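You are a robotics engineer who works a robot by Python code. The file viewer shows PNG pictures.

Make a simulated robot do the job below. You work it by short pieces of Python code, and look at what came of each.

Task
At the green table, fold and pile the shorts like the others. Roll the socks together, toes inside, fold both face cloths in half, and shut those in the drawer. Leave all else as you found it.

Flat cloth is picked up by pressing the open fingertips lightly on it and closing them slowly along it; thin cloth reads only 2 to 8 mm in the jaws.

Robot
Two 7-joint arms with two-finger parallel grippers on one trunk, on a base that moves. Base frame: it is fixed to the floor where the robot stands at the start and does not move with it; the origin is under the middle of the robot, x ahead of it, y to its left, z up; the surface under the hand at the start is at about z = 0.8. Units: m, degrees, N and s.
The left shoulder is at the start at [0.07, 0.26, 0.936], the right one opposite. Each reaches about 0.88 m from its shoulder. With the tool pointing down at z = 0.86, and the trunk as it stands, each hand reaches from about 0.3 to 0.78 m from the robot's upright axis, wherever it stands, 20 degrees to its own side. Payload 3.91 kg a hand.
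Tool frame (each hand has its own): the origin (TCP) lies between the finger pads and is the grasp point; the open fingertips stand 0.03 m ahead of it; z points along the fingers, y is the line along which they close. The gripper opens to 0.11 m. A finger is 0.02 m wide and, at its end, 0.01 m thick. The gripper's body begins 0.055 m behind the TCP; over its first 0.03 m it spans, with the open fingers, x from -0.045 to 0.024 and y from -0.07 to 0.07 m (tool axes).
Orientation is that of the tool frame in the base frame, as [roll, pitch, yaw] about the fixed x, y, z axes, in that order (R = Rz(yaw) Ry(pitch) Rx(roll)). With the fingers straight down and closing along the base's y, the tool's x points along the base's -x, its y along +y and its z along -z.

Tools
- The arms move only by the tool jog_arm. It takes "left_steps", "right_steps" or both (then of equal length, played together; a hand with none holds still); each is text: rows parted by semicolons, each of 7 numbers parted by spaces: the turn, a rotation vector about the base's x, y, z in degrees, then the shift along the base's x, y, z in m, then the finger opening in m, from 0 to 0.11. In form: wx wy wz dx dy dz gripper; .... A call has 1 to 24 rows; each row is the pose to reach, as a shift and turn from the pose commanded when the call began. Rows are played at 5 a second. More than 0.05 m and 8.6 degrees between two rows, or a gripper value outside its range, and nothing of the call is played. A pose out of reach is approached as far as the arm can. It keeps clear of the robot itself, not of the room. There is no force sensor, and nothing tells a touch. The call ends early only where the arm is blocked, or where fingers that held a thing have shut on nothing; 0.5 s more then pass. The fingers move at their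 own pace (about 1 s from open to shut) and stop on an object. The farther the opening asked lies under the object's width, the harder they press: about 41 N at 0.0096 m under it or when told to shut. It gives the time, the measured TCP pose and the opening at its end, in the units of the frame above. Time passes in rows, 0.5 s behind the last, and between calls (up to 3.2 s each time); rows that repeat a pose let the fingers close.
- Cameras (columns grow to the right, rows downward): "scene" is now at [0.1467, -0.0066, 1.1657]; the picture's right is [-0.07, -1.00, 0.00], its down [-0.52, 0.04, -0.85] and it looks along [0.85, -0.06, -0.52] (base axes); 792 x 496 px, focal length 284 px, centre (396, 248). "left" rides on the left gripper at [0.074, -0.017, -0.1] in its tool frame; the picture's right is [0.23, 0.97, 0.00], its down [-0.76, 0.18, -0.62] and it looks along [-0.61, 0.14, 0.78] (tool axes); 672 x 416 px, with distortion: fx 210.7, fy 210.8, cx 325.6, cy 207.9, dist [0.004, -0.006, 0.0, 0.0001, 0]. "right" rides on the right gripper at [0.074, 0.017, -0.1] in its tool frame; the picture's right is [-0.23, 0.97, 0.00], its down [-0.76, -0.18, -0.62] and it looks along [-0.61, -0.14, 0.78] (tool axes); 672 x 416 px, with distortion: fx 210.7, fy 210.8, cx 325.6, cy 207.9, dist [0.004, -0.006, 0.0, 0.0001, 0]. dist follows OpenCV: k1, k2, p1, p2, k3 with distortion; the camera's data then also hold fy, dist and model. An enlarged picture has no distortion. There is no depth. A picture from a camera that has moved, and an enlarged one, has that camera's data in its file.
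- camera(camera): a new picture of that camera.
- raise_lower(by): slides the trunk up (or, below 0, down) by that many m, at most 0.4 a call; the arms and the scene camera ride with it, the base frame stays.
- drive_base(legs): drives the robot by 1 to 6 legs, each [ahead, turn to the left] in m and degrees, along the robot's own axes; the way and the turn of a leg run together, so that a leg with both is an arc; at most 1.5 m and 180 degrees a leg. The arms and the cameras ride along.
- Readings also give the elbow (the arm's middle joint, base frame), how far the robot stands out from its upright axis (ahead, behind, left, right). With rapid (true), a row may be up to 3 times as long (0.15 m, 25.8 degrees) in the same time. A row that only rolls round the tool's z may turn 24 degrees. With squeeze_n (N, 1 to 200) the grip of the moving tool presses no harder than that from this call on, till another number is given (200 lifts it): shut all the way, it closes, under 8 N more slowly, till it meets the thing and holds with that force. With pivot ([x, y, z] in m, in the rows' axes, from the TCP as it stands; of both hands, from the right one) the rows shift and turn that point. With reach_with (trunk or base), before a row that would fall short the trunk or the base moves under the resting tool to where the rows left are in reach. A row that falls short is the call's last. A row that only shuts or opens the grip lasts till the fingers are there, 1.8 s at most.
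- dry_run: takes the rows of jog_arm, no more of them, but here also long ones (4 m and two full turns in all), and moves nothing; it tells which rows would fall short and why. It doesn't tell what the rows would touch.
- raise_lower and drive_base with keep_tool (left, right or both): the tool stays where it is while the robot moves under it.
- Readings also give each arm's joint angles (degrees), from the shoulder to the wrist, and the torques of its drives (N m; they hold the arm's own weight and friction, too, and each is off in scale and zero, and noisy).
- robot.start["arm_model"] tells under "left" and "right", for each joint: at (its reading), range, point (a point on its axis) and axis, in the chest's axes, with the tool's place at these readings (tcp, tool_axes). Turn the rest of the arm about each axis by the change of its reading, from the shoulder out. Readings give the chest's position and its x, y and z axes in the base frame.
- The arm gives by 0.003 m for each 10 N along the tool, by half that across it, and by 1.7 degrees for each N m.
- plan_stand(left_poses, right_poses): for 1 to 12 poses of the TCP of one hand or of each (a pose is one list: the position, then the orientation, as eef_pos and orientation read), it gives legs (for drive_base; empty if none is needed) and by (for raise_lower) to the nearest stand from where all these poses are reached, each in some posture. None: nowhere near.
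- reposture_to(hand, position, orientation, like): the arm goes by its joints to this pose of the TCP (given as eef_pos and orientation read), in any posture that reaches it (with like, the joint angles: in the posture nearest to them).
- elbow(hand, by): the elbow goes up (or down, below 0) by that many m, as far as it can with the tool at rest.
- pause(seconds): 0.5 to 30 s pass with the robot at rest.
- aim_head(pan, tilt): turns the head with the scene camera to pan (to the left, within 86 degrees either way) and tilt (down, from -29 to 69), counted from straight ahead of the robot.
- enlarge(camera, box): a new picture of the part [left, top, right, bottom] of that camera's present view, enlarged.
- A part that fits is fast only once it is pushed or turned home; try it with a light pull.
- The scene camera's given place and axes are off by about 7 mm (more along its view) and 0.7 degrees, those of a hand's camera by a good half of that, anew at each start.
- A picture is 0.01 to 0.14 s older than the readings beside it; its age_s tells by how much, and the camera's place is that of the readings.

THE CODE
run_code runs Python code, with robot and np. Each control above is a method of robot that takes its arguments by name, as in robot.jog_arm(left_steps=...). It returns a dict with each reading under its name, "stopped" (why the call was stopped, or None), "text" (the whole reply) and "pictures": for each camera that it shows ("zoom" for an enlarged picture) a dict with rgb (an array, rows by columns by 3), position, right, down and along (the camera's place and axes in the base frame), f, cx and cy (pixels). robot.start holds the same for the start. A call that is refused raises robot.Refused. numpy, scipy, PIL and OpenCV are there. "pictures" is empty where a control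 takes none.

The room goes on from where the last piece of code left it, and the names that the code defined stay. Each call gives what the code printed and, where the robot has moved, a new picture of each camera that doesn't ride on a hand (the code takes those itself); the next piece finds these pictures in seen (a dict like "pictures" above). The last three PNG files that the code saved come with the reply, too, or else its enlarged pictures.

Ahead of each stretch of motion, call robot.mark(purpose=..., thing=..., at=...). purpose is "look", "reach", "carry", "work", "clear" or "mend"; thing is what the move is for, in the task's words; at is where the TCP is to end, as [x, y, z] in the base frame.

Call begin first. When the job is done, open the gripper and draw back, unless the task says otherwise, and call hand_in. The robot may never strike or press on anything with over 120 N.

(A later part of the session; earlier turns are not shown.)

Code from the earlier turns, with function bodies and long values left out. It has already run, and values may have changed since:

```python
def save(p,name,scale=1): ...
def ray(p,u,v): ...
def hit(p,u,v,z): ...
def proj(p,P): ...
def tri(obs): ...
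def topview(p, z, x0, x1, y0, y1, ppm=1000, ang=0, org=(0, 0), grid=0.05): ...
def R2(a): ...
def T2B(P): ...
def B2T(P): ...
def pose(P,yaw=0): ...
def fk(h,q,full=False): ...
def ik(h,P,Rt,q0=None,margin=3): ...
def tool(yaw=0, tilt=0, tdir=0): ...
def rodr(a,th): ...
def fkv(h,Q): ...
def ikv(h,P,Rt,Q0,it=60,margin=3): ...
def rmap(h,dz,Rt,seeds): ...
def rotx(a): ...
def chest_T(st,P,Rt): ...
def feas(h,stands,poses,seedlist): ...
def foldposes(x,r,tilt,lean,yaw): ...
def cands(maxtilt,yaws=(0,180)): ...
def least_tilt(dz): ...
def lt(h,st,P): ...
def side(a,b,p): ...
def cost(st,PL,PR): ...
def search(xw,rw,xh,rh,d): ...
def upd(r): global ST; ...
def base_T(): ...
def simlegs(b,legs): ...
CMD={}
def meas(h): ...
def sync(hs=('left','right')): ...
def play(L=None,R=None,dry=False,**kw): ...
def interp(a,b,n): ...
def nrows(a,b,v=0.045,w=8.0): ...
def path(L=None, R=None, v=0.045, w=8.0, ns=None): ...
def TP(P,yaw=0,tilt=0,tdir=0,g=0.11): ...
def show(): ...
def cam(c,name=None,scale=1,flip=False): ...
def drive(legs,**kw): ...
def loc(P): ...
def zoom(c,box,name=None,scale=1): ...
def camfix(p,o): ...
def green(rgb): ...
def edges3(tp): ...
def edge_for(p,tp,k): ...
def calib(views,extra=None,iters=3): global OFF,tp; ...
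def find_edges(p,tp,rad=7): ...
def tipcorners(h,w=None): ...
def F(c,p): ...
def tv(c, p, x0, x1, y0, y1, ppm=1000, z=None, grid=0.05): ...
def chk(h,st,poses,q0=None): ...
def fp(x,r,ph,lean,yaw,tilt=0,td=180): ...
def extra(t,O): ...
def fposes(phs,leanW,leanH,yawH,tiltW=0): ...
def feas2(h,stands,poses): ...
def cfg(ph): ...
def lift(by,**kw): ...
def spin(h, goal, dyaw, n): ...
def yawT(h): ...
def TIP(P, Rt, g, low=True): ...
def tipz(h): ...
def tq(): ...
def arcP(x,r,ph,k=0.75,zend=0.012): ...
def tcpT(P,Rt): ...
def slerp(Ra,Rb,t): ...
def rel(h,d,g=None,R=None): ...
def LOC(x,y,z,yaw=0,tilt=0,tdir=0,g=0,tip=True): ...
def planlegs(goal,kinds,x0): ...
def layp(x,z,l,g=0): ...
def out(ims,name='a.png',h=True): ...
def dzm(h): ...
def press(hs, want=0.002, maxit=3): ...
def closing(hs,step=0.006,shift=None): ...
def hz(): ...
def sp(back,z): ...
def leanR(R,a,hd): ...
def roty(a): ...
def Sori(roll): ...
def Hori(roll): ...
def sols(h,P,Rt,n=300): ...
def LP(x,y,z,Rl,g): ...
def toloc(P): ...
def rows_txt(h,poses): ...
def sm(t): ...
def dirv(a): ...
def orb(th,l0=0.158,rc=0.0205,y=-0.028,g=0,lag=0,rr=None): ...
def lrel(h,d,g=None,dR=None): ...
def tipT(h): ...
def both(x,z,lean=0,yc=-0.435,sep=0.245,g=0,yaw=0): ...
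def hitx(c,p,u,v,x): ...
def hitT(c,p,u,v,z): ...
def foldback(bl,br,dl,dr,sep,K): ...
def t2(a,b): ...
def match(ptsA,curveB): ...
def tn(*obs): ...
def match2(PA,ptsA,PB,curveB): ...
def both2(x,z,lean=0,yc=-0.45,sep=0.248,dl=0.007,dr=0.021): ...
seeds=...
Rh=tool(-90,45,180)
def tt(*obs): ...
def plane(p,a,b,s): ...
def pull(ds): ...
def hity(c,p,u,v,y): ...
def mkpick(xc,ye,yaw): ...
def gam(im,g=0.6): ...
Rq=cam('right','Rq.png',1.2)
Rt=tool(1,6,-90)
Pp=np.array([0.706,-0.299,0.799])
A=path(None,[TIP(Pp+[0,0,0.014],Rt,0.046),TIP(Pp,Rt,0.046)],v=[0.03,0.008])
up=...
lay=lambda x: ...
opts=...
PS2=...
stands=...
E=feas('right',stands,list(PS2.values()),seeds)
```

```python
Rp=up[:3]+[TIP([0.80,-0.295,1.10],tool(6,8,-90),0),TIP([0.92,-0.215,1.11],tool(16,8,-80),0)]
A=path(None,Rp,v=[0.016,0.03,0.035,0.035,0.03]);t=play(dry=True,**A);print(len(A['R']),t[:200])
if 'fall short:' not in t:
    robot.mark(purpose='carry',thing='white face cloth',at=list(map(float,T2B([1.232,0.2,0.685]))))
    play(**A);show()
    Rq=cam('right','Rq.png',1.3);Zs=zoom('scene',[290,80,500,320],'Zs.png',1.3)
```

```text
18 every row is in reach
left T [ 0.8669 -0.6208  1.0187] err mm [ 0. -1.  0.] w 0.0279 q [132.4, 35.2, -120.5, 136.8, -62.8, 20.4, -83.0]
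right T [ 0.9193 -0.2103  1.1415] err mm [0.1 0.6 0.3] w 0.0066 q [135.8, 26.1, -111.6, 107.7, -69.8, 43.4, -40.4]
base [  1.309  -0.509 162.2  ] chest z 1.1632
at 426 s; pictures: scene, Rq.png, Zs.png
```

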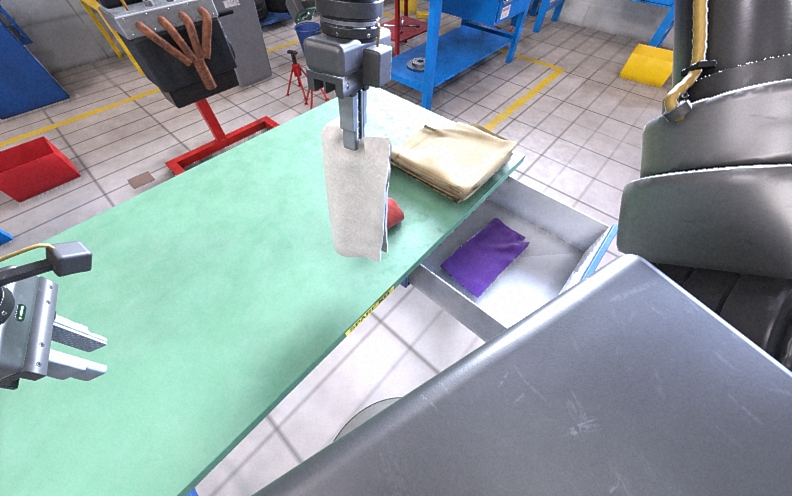

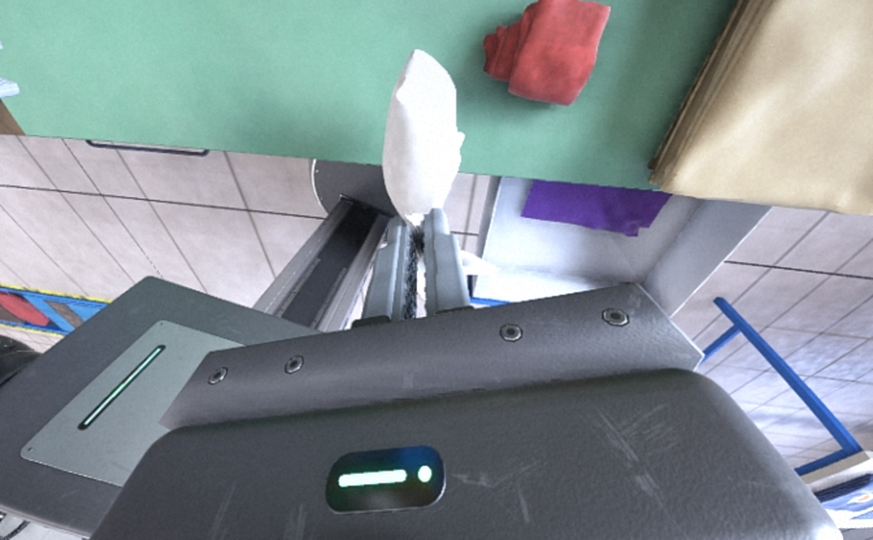

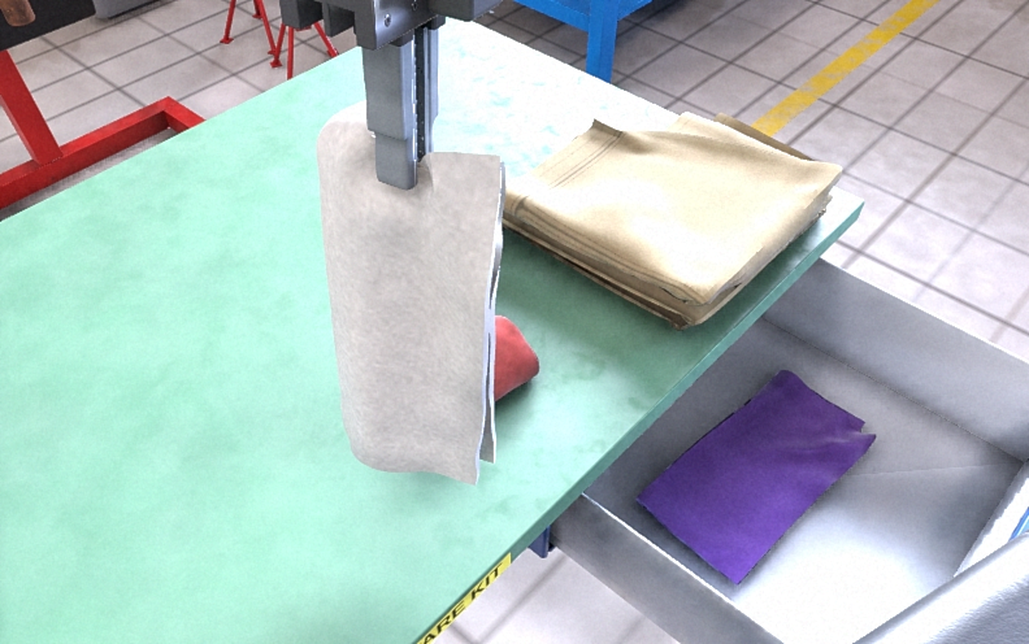

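```python
gs={h:CMD[h][2] for h in CMD}
r=drive([[0,-21]]);print(r.get('stopped'))
for h in CMD: CMD[h][2]=gs[h]
show()
KL=[(-0.062,0.925,12),(-0.046,0.897,12),(-0.008,0.866,13),(0.042,0.819,14),(0.092,0.764,16),(0.142,0.711,18),(0.176,0.68,20),(0.192,0.655,22)]
for v in ([TIP([1.12,-0.04,1.085],tool(0,10,-90),0),TIP([1.19,-0.025,1.02],tool(0,14,-90),0),TIP([1.232,-0.035,0.955],tool(0,14,-90),0)],
          [TIP([1.11,-0.05,1.07],tool(0,10,-90),0),TIP([1.16,-0.035,0.98],tool(0,14,-90),0),TIP([1.232,-0.035,0.945],tool(0,16,-90),0)]):
    A=path(None,v,v=0.028);t=play(dry=True,**A);print(len(A['R']),t[:300])
    B=path(None,v+[TIP([1.232,y,z],tool(0,l,-90),0,False) for y,z,l in KL]);print(play(dry=True,**B)[:400])
```

```text
None
left T [ 0.8572 -0.4541  1.0191] err mm [0. 0. 0.] w 0.0279 q [132.4, 35.3, -120.5, 136.8, -62.9, 20.4, -83.0]
right T [ 1.0542 -0.09    1.1414] err mm [0. 0. 0.] w 0.0066 q [135.7, 26.2, -111.5, 107.7, -69.8, 43.4, -40.4]
base [  1.312  -0.507 141.1  ] chest z 1.1632
11 every row is in reach
every row is in reach
10 every row is in reach
every row is in reach
at 430 s; pictures: scene
```

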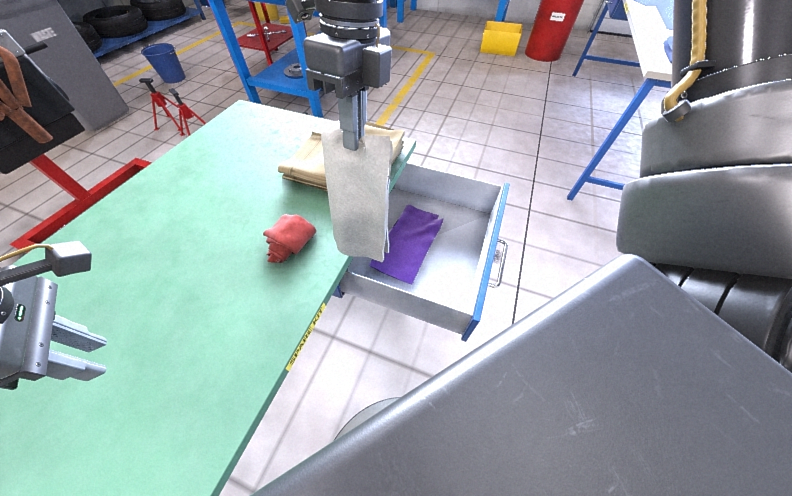

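```python
v=[TIP([1.12,-0.04,1.085],tool(0,10,-90),0),TIP([1.19,-0.025,1.02],tool(0,14,-90),0),TIP([1.232,-0.04,0.95],tool(0,13,-90),0)]
A=path(None,v,v=[0.03,0.03,0.022]);play(**A);show()
Rq=cam('right','Rq.png',1.3);Zs=zoom('scene',[370,110,540,340],'Zs.png',1.5)
```

```text
left T [ 0.8571 -0.4544  1.0187] err mm [-0.2 -0.3 -0.4] w 0.0279 q [132.3, 35.3, -120.5, 136.8, -62.9, 20.4, -83.0]
right T [ 1.2312 -0.0339  0.9817] err mm [-0.9 -0.5  0.2] w 0.0066 q [128.4, 56.9, -124.3, 134.7, -67.2, 24.0, -52.8]
base [  1.312  -0.507 141.1  ] chest z 1.1635
at 435 s; pictures: scene, Rq.png, Zs.png
```

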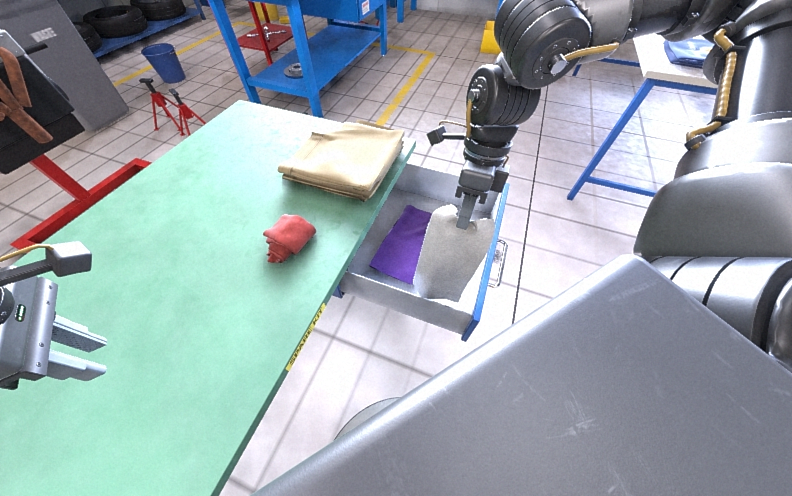

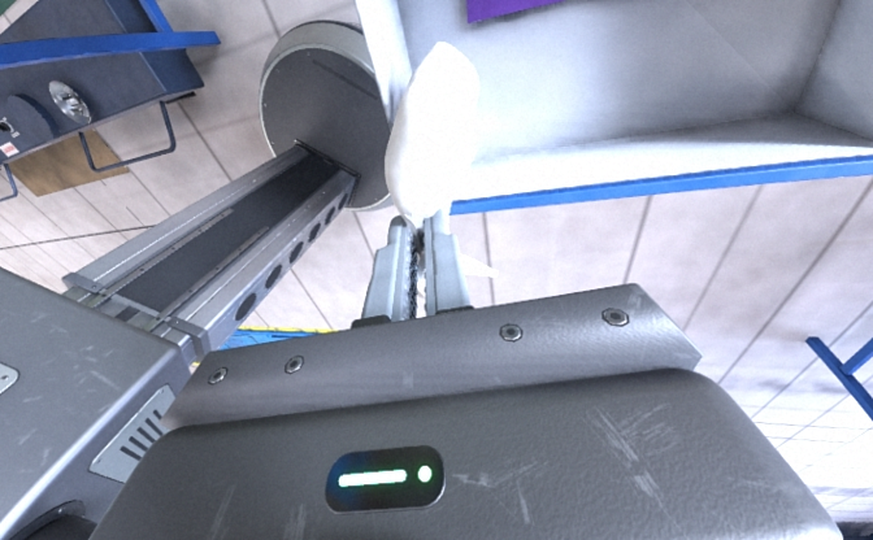

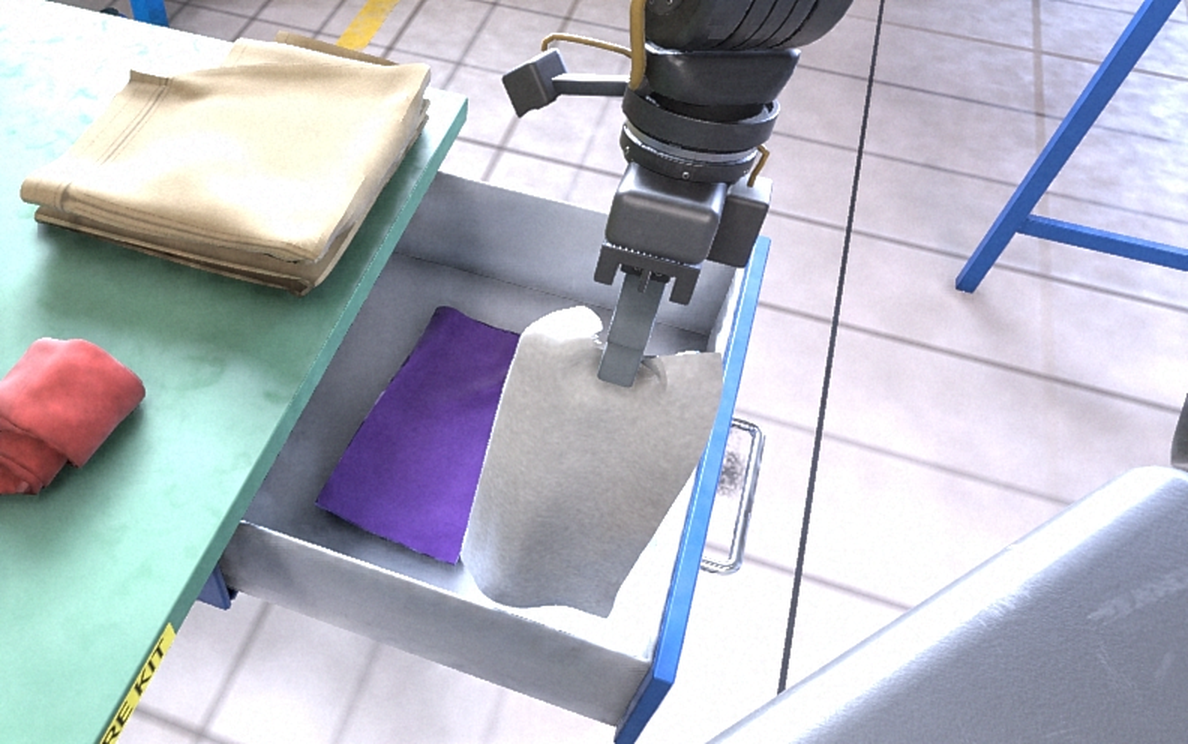

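```python
for p in [(463,555),(505,603),(608,615),(722,354),(525,330)]: print(p,hity('scene',Zs,p[0]/1.5,p[1]/1.5,-0.055))
KL=[(-0.054,0.922,12),(-0.038,0.897,12),(-0.002,0.868,13),(0.046,0.821,14),(0.094,0.766,16),(0.142,0.712,18),(0.174,0.68,20)]
Rp=[TIP([1.23,y,z],tool(0,l,-90),0,False) for y,z,l in KL]
A=path(None,Rp,v=[0.02,0.02,0.026,0.035,0.038,0.03,0.024]);t=play(dry=True,**A);print(len(A['R']),t[:250])
if 'fall short:' not in t:
    play(**A);show()
    Rq=cam('right','Rq.png',1.5);Zs=zoom('scene',[360,170,520,320],'Zs.png',1.5)
```

```text
(463, 555) [ 1.155 -0.055  0.709]
(505, 603) [ 1.196 -0.055  0.652]
(608, 615) [ 1.277 -0.055  0.691]
(722, 354) [ 1.277 -0.055  1.004]
(525, 330) [ 1.175 -0.055  0.982]
15 every row is in reach
left T [ 0.8568 -0.4542  1.0186] err mm [-0.4  0.  -0.5] w 0.0279 q [132.3, 35.3, -120.5, 136.8, -62.9, 20.4, -83.0]
right T [1.2279 0.1834 0.7079] err mm [-2.2 -0.6 -0.3] w 0.0065 q [80.3, 44.1, -125.9, 55.4, -57.6, 35.0, -112.9]
base [  1.312  -0.507 141.1  ] chest z 1.1633
at 440 s; pictures: scene, Rq.png, Zs.png
```

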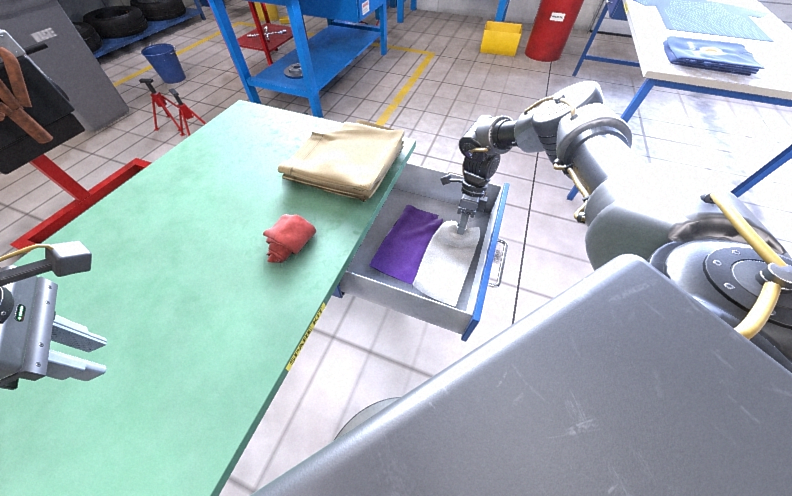

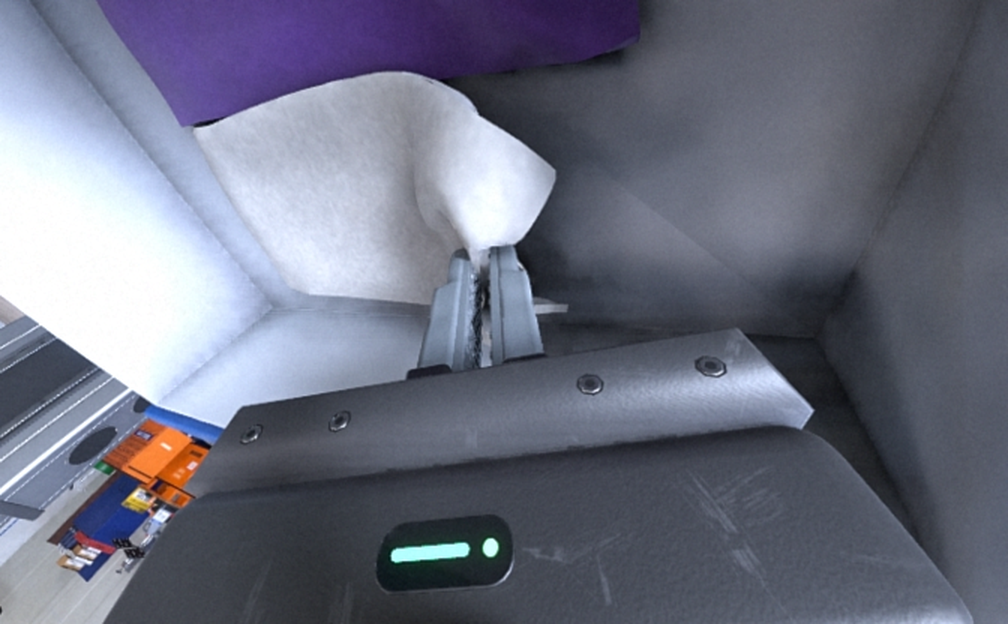

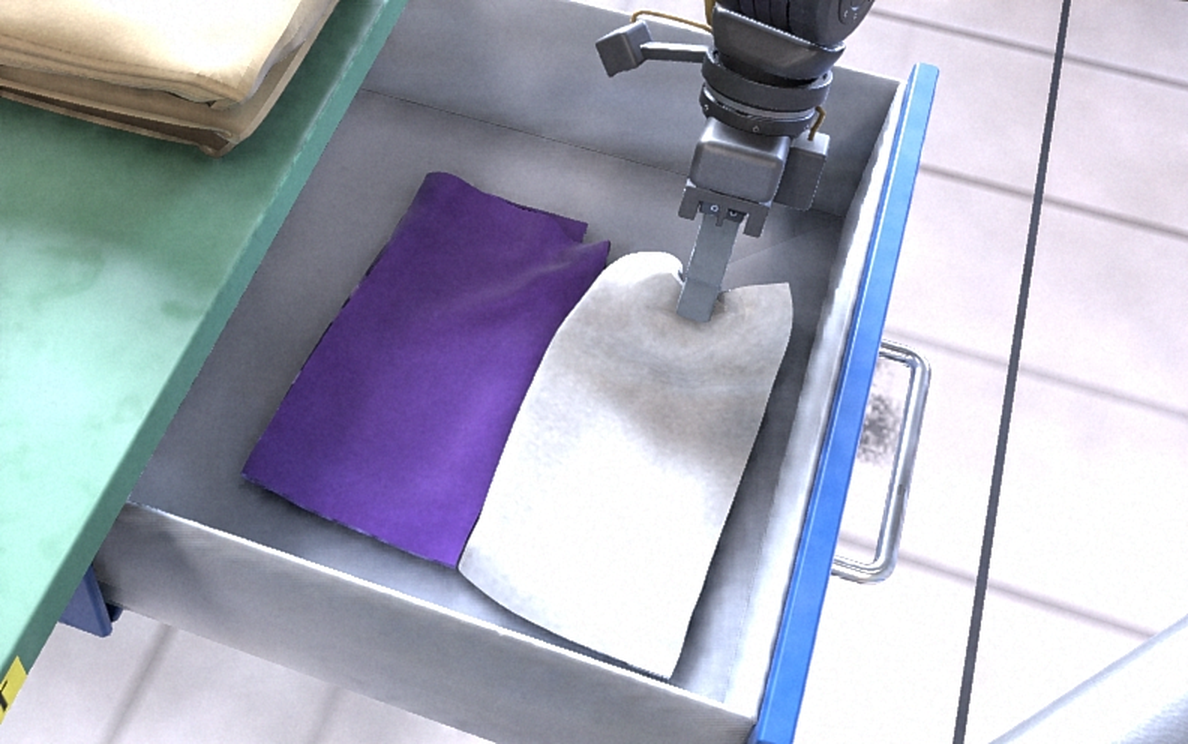

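```python
Rp=[TIP([1.232,0.186,0.655],tool(0,22,-90),0,False),TIP([1.232,0.193,0.656],tool(0,22,-90),0.036,False),TIP([1.232,0.208,0.675],tool(0,18,-90),0.042,False),TIP([1.225,0.19,0.76],tool(0,10,-90),0.06,False),TIP([1.20,0.12,0.82],tool(-10,4,-90),0.08,False)]
A=path(None,Rp,v=[0.016,0.02,0.015,0.04,0.045],ns=[0,3,0,0,0]);t=play(dry=True,**A);print(len(A['R']),t[:250])
if 'fall short:' not in t:
    robot.mark(purpose='clear',thing='white face cloth',at=list(map(float,Rp[-1][0])))
    play(**A);show()
    Rq=cam('right','Rq.png',1.5);Zs=zoom('scene',[360,195,500,315],'Zs.png',1.5)
    out([tv('right',Rq,1.1,1.32,-0.12,0.3,2000,z=0.643,grid=0.02),tv('scene',Zs,1.1,1.32,-0.12,0.3,2000,z=0.643,grid=0.02)],'Ctv.png',h=False)
```

```text
13 every row is in reach
left T [ 0.8573 -0.4543  1.0187] err mm [ 0.  -0.2 -0.4] w 0.0279 q [132.3, 35.3, -120.5, 136.8, -62.9, 20.4, -83.0]
right T [1.199  0.1212 0.8503] err mm [-1.1 -0.7  0.4] w 0.0802 q [99.3, 55.9, -115.1, 100.3, -71.7, 5.8, -75.1]
base [  1.312  -0.507 141.1  ] chest z 1.1632
at 443 s; pictures: scene, Rq.png, Zs.png, Ctv.png
```

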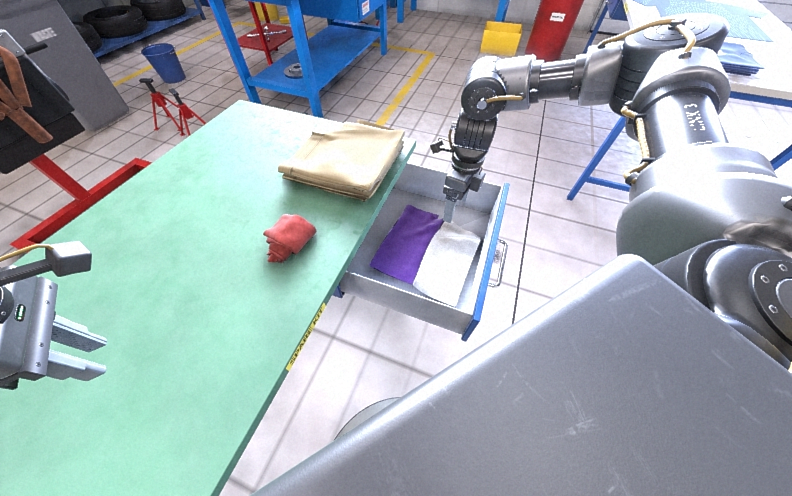

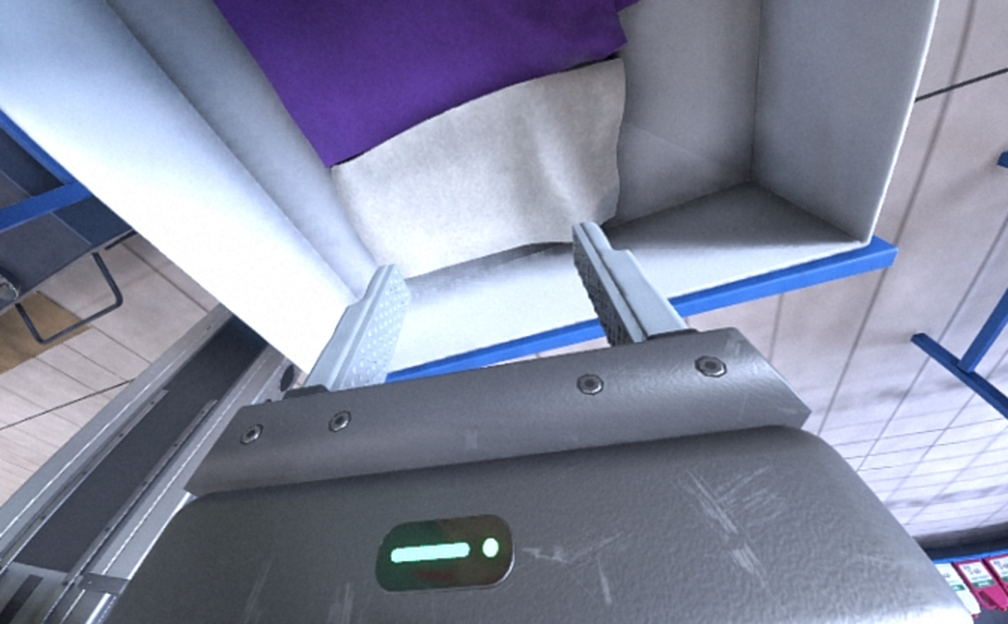

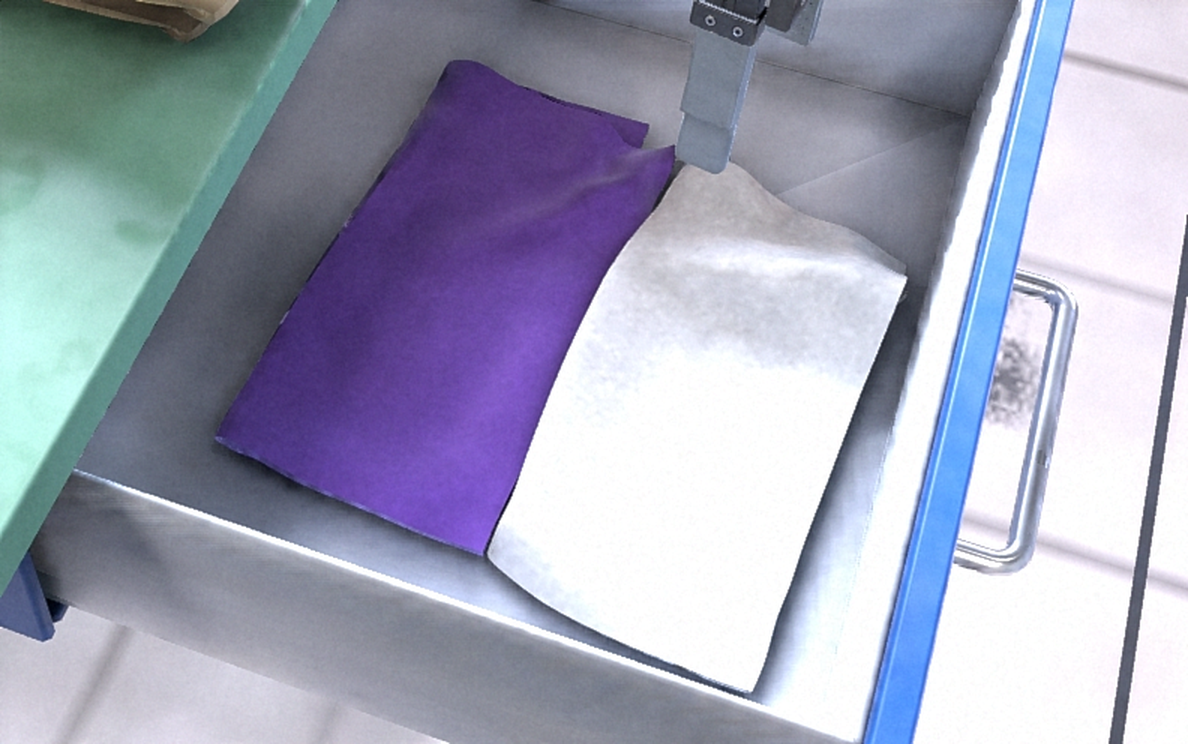

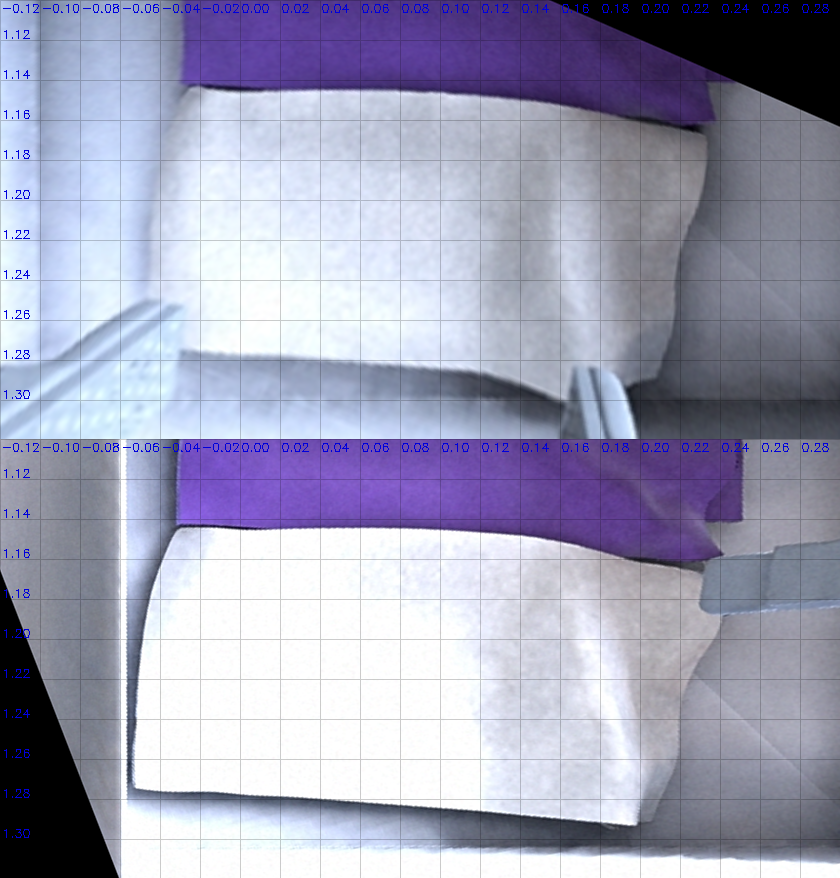

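```python
Za=zoom('scene',[435,218,490,262]);Ze=zoom('scene',[405,272,470,312]);Zb=zoom('right',[330,25,430,175]);Zc_=zoom('right',[205,90,300,200])
out([gam(Za['rgb'],1.3),gam(Ze['rgb'],1.6)],'Za.png');out([Zb['rgb'],Zc_['rgb']],'Zb.png')
```

```text
at 443 s; pictures: Za.png, Zb.png
```

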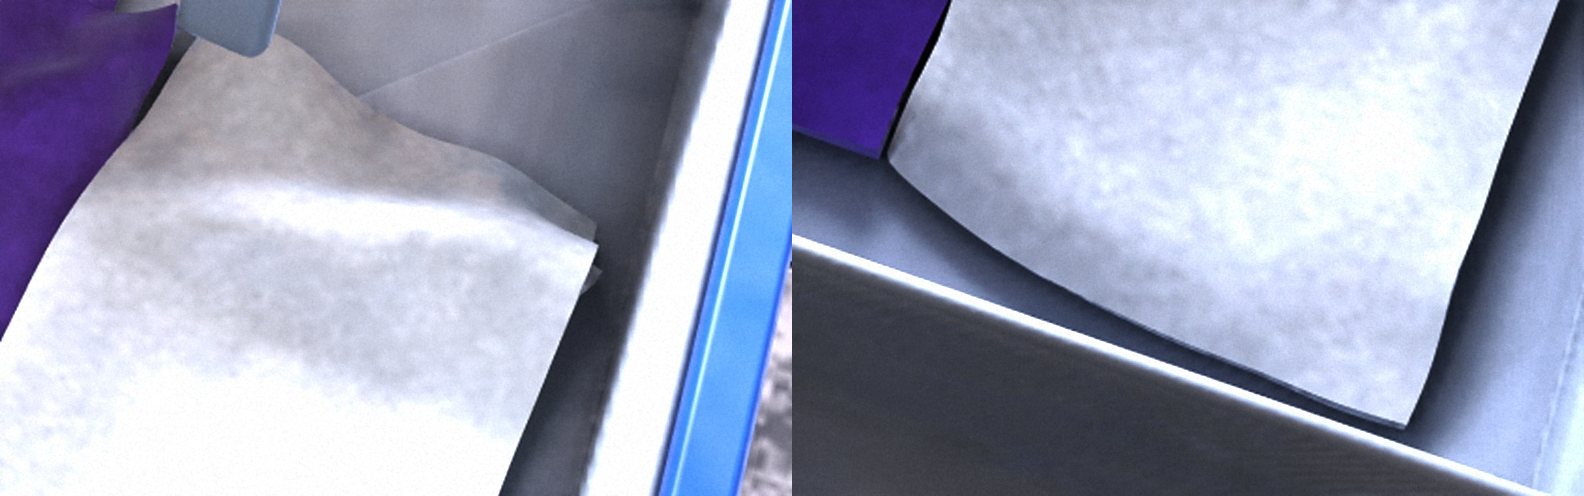

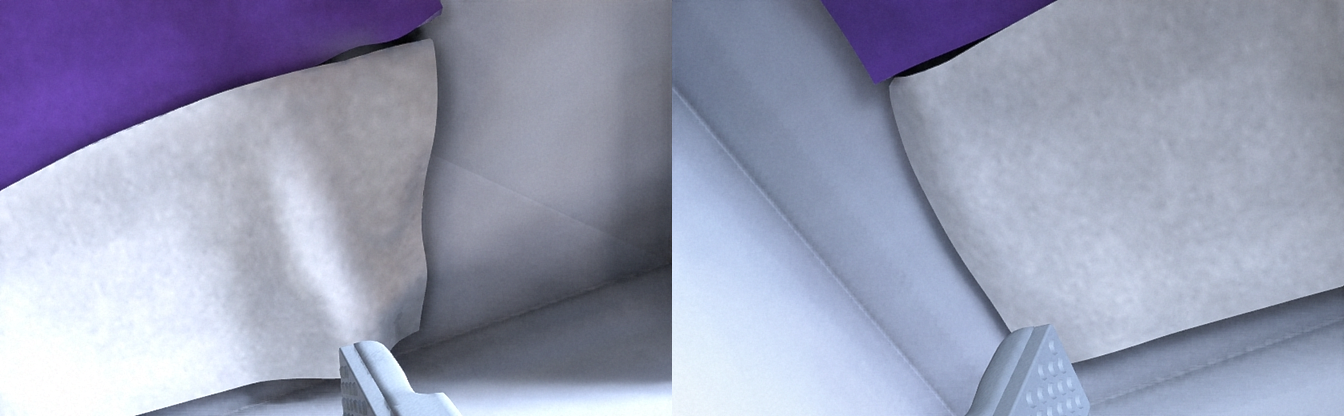

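```python
Sw=zoom('scene',[412,222,482,304]);Hw=zoom('right',[210,30,430,200]);Sw1=zoom('scene',[418,255,476,300]);Sw2=zoom('scene',[432,225,480,268])
from scipy.ndimage import gaussian_filter as gf
def hmap(pa,pb,x0,x1,y0,y1,zs,ppm=1000,sig=7):
    sc=[]
    for z in zs:
        o=[]
        for c,p in (pa,pb):
            im=tv(c,p,x0,x1,y0,y1,ppm,z=z,grid=0).astype(float)[...,1];im=gf(im,1.0)-gf(im,3.5);im=np.clip(im,-4,4);o.append(im)
        a,b=o;sc.append(gf(a*b,sig)/np.sqrt(gf(a*a,sig)*gf(b*b,sig)+1e-3))
    sc=np.array(sc);return zs[sc.argmax(0)],sc.max(0)
zs=np.arange(0.632,0.685,0.001)
np.set_printoptions(linewidth=220)
for S_ in (Sw1,Sw2):
    Hm,Cm=hmap(('scene',S_),('right',Hw),1.14,1.30,-0.06,0.24,zs)
    print('y  ',' '.join('%4d'%(y*1000) for y in np.arange(-0.05,0.24,0.015)))
    for i in range(15,160,15): print('%.3f'%(1.14+i/1000),' '.join(('%4d'%round((Hm[i,j]-0.635)*1000) if Cm[i,j]>0.45 else '   .') for j in range(10,300,15)))
out([Sw1['rgb'],Sw2['rgb']],'Za.png');out(Hw['rgb'],'Zb.png')
```

```text
y    -50  -35  -20   -5    9   24   39   54   69   85   99  114  130  145  159  175  190  205  220  235
1.155   -1    3   11   11   11   12   12   12   11    .    .    .    .    .    .    .    .    .    .    .
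1.170    .    3   10   10    9   11   10   10    .    .    .    .    .    .    .    .    .    .    .    .
1.185    .    .    8    8    8    8    8    8    8    .    .    .    .    .    .    .    .    .    .    .
1.200   17   18    8    8    7    7    7    8    8    7    .    .    .    .    .    .    .    .    .    .
1.215   17    6    8    8    7    7    7    8    8    8    .    .    .    .    .    .    .    .    .    .
1.230    .    6    8    8    8    7    7    7    7    8    .    .    .    .    .    .    .    .    .    .
1.245    .    .    9   10    .    8    8    8    8    8    8    6    .    .    .    .    .    .    .    .
1.260    .    .    9   10    9    9    9    9    9    9    9    .    .    .    .    .    .    .    .    .
1.275    .   48    7    8    7    7    7    8    9    9    9    9    .    .    .    .    .    .    .    .
1.290    .    .    7    5   39    3   37   37   37    8    8    8    .    .    .    .    .    .    .    .
y    -50  -35  -20   -5    9   24   39   54   69   85   99  114  130  145  159  175  190  205  220  235
1.155    .    .    .    .    .    .    .   12   12   12   13   13   13   13   12   10    8    7    .    .
1.170    .    .    .    .    .    .    .   10   10   10   11   11   12   13   15   15   11    6    .    .
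1.185    .    .    .    .    .    .    .    .    .    .    8    9   10    .   19   15   16    .    .    .
1.200    .    .    .    .    .    .    .    .    .    .    7    8   10    .   26   21   18   19    .    .
1.215    .    .    .    .    .    .    .    .    .    .    .    8   10    .   27   24   18   17    .    .
1.230    .    .    .    .    .    .    .    .    .    .    .    9   10    .   29   27   19    .   11    .
1.245    .    .    .    .    .    .    .    .    .    .    .    9   12    .   31   30   25    .   11    9
1.260    .    .    .    .    .    .    .    .    .    .    .    .   12    .   30   30   23    .   10    .
1.275    .    .    .    .    .    .    .    .    .   11    9   10   12   19    .    .    .    .    9    .
1.290    .    .    .    .    .    .    .    .   39   34    8    8   12   21   25    .    .    .    6    3
at 443 s; pictures: Za.png, Zb.png
```

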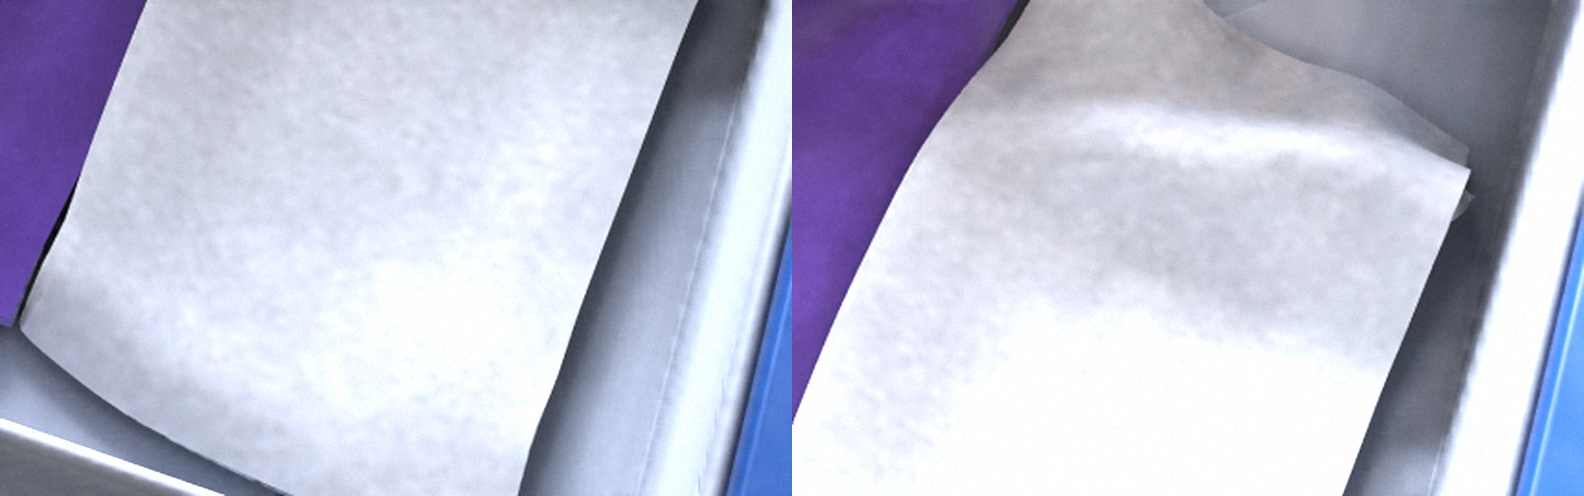

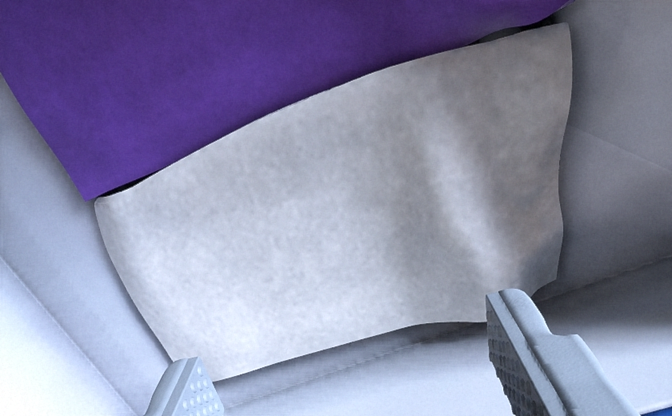

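```python
for n,p,z in [('lower corner',(1475-792,197),0.639),('lower b',(1455-792,218),0.639),('top corner',(1468-792,148),0.641),('ridge end',(1470-792,172),0.664)]: print(n,hitT('scene',Sw2,p[0],p[1],z).round(3))
print('top corner',tt((F('scene',Sw2),(1468-792,148),1),(F('right',Hw),(557,277),1)))
print('far open',hitT('scene',Ze,1405-792,427,0.639).round(3),'far fold',hitT('scene',Ze,890-792,158,0.642).round(3))
Z1=zoom('scene',[468,230,488,250],'Za.png',1.3);Z2=zoom('right',[360,120,420,175],'Zb.png',1.3)
```

```text
lower corner [1.297 0.193 0.639]
lower b [1.293 0.183 0.639]
top corner [1.292 0.207 0.641]
ridge end [1.292 0.18  0.664]
top corner (array([1.2916, 0.2101, 0.6372]), array([0.0002, 0.0002]))
far open [ 1.275 -0.051  0.639] far fold [ 1.146 -0.03   0.642]
at 443 s; pictures: Za.png, Zb.png
```

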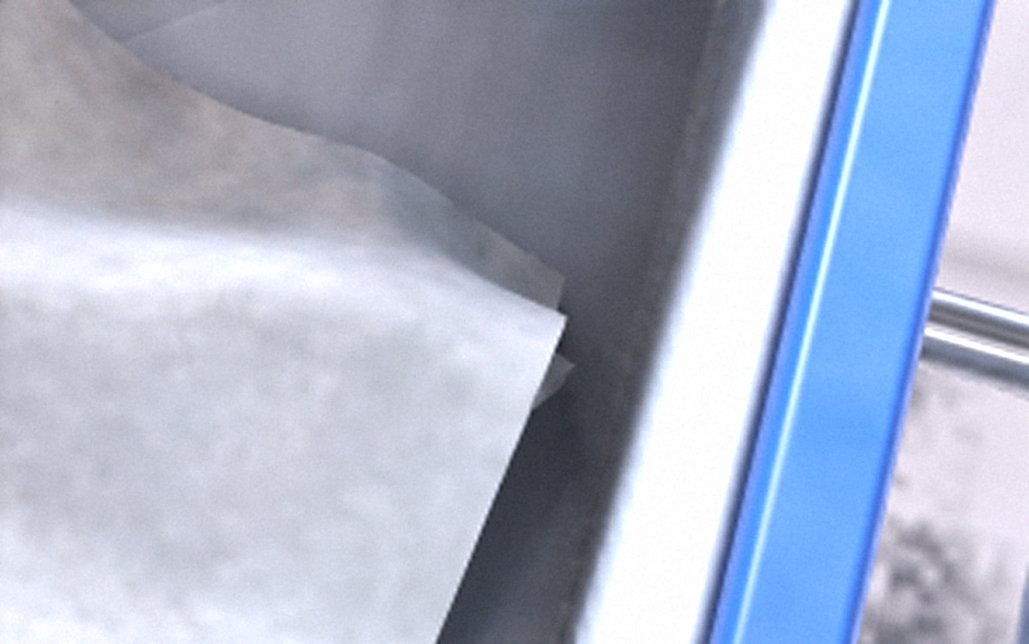

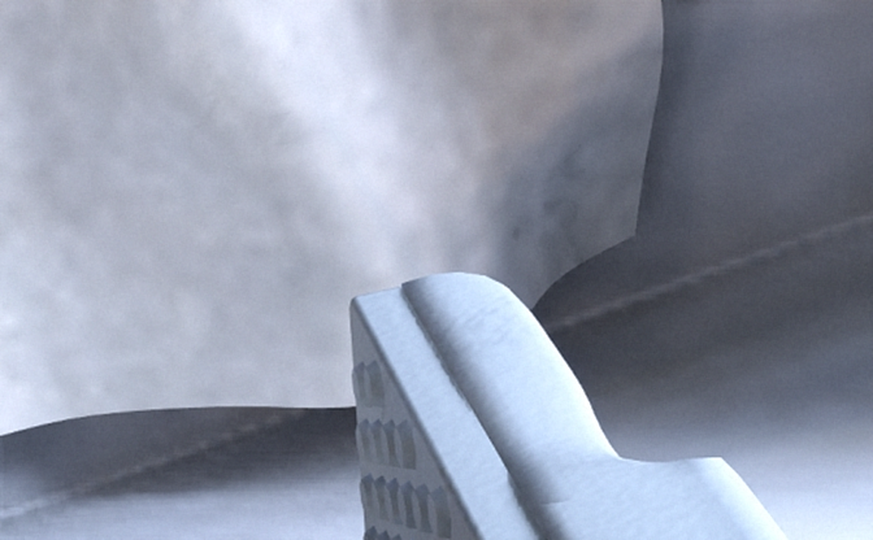

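```python
Rs_=tool(-90,0,180);Pd=np.array([1.212,0.085,0.6405])
A=path(None,[TIP([1.207,0.095,0.76],tool(-70,0,180),0.05),TIP(Pd+[0,0,0.016],Rs_,0.05),TIP(Pd,Rs_,0.05)],v=[0.045,0.04,0.008]);t=play(dry=True,**A);print(len(A['R']),t[:200])
if 'fall short:' not in t:
    robot.mark(purpose='mend',thing='white face cloth',at=list(map(float,T2B(Pd+[0,-0.05,0.03]))))
    play(**A);print(dzm('right'))
    for it in range(3):
        if dzm('right')>0.0007: break
        play(R=[rel('right',[0,0,-0.0012])]);print(dzm('right'))
    Rq=cam('right','Rq.png',1.5);Zs=zoom('scene',[360,195,500,315],'Zs.png',1.3)
```

```text
13 every row is in reach
0.0021999999999999797
at 446 s; pictures: scene, Rq.png, Zs.png
```

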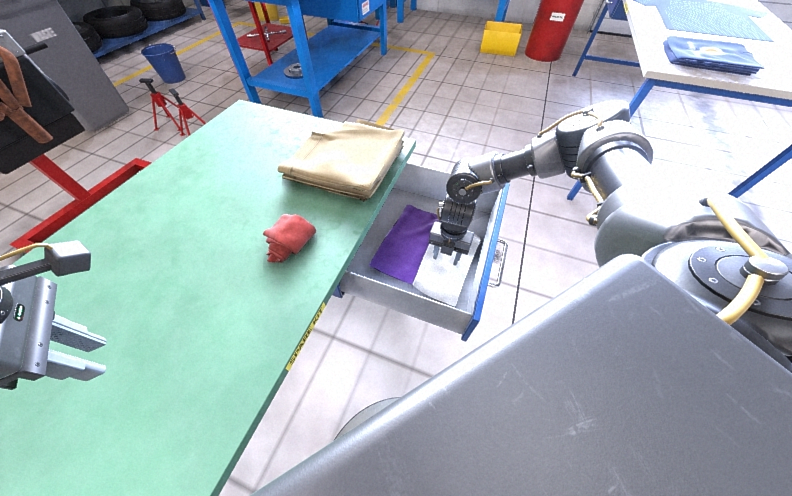

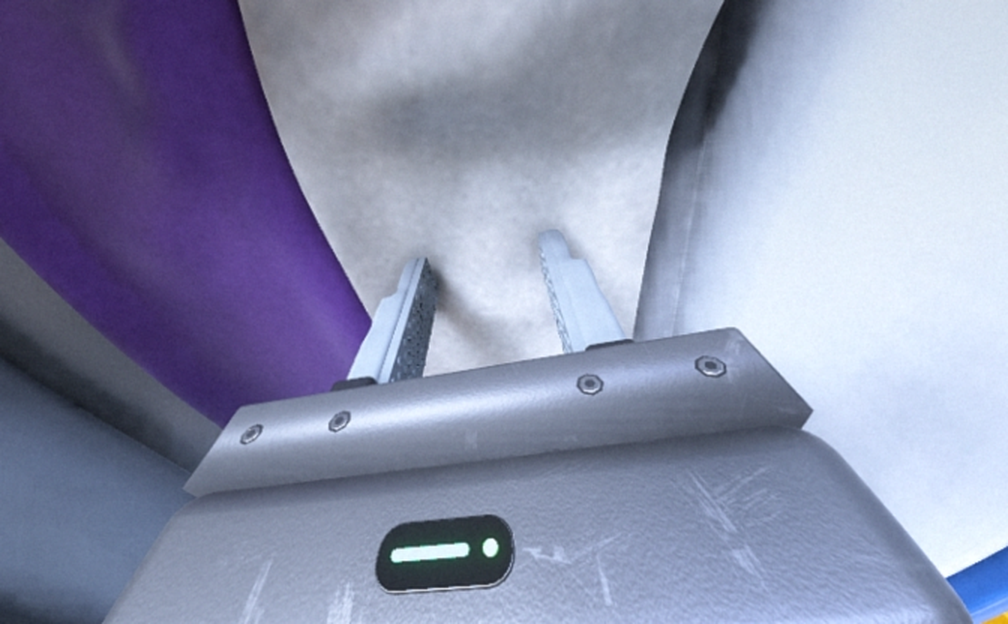

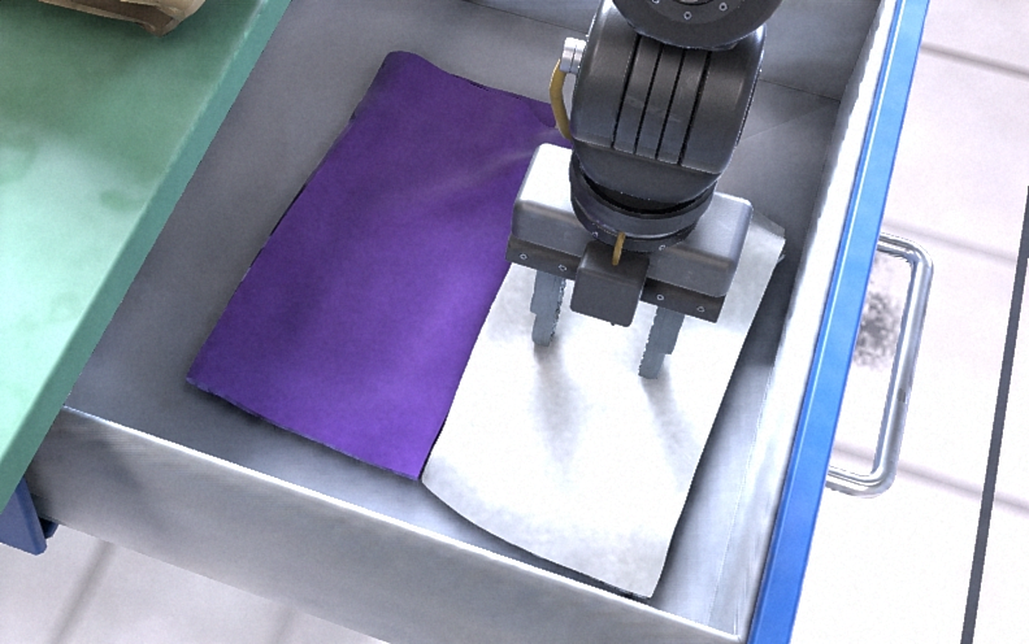

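```python
R_=[rel('right',[0.004*s,-0.045*s,0.0005]) for s in (0.1,0.28,0.5,0.72,0.9,1.0)]+[rel('right',[0.004,-0.045,0.012]),rel('right',[0.004,-0.035,0.045]),rel('right',[0.002,-0.015,0.085]),rel('right',[0,0.01,0.12])]
play(R=R_);show()
Rq=cam('right','Rq.png',1.5);Zs=zoom('scene',[360,195,500,315],'Zs.png',1.5)
```

```text
left T [ 0.8574 -0.4546  1.0188] err mm [ 0.1 -0.5 -0.3] w 0.0279 q [132.3, 35.2, -120.5, 136.8, -62.9, 20.4, -83.0]
right T [1.2107 0.0932 0.7909] err mm [-1.5 -1.6  0.4] w 0.0503 q [87.6, 56.7, -109.9, 105.6, -69.3, -7.1, 8.7]
base [  1.312  -0.507 141.1  ] chest z 1.1635
at 449 s; pictures: scene, Rq.png, Zs.png
```

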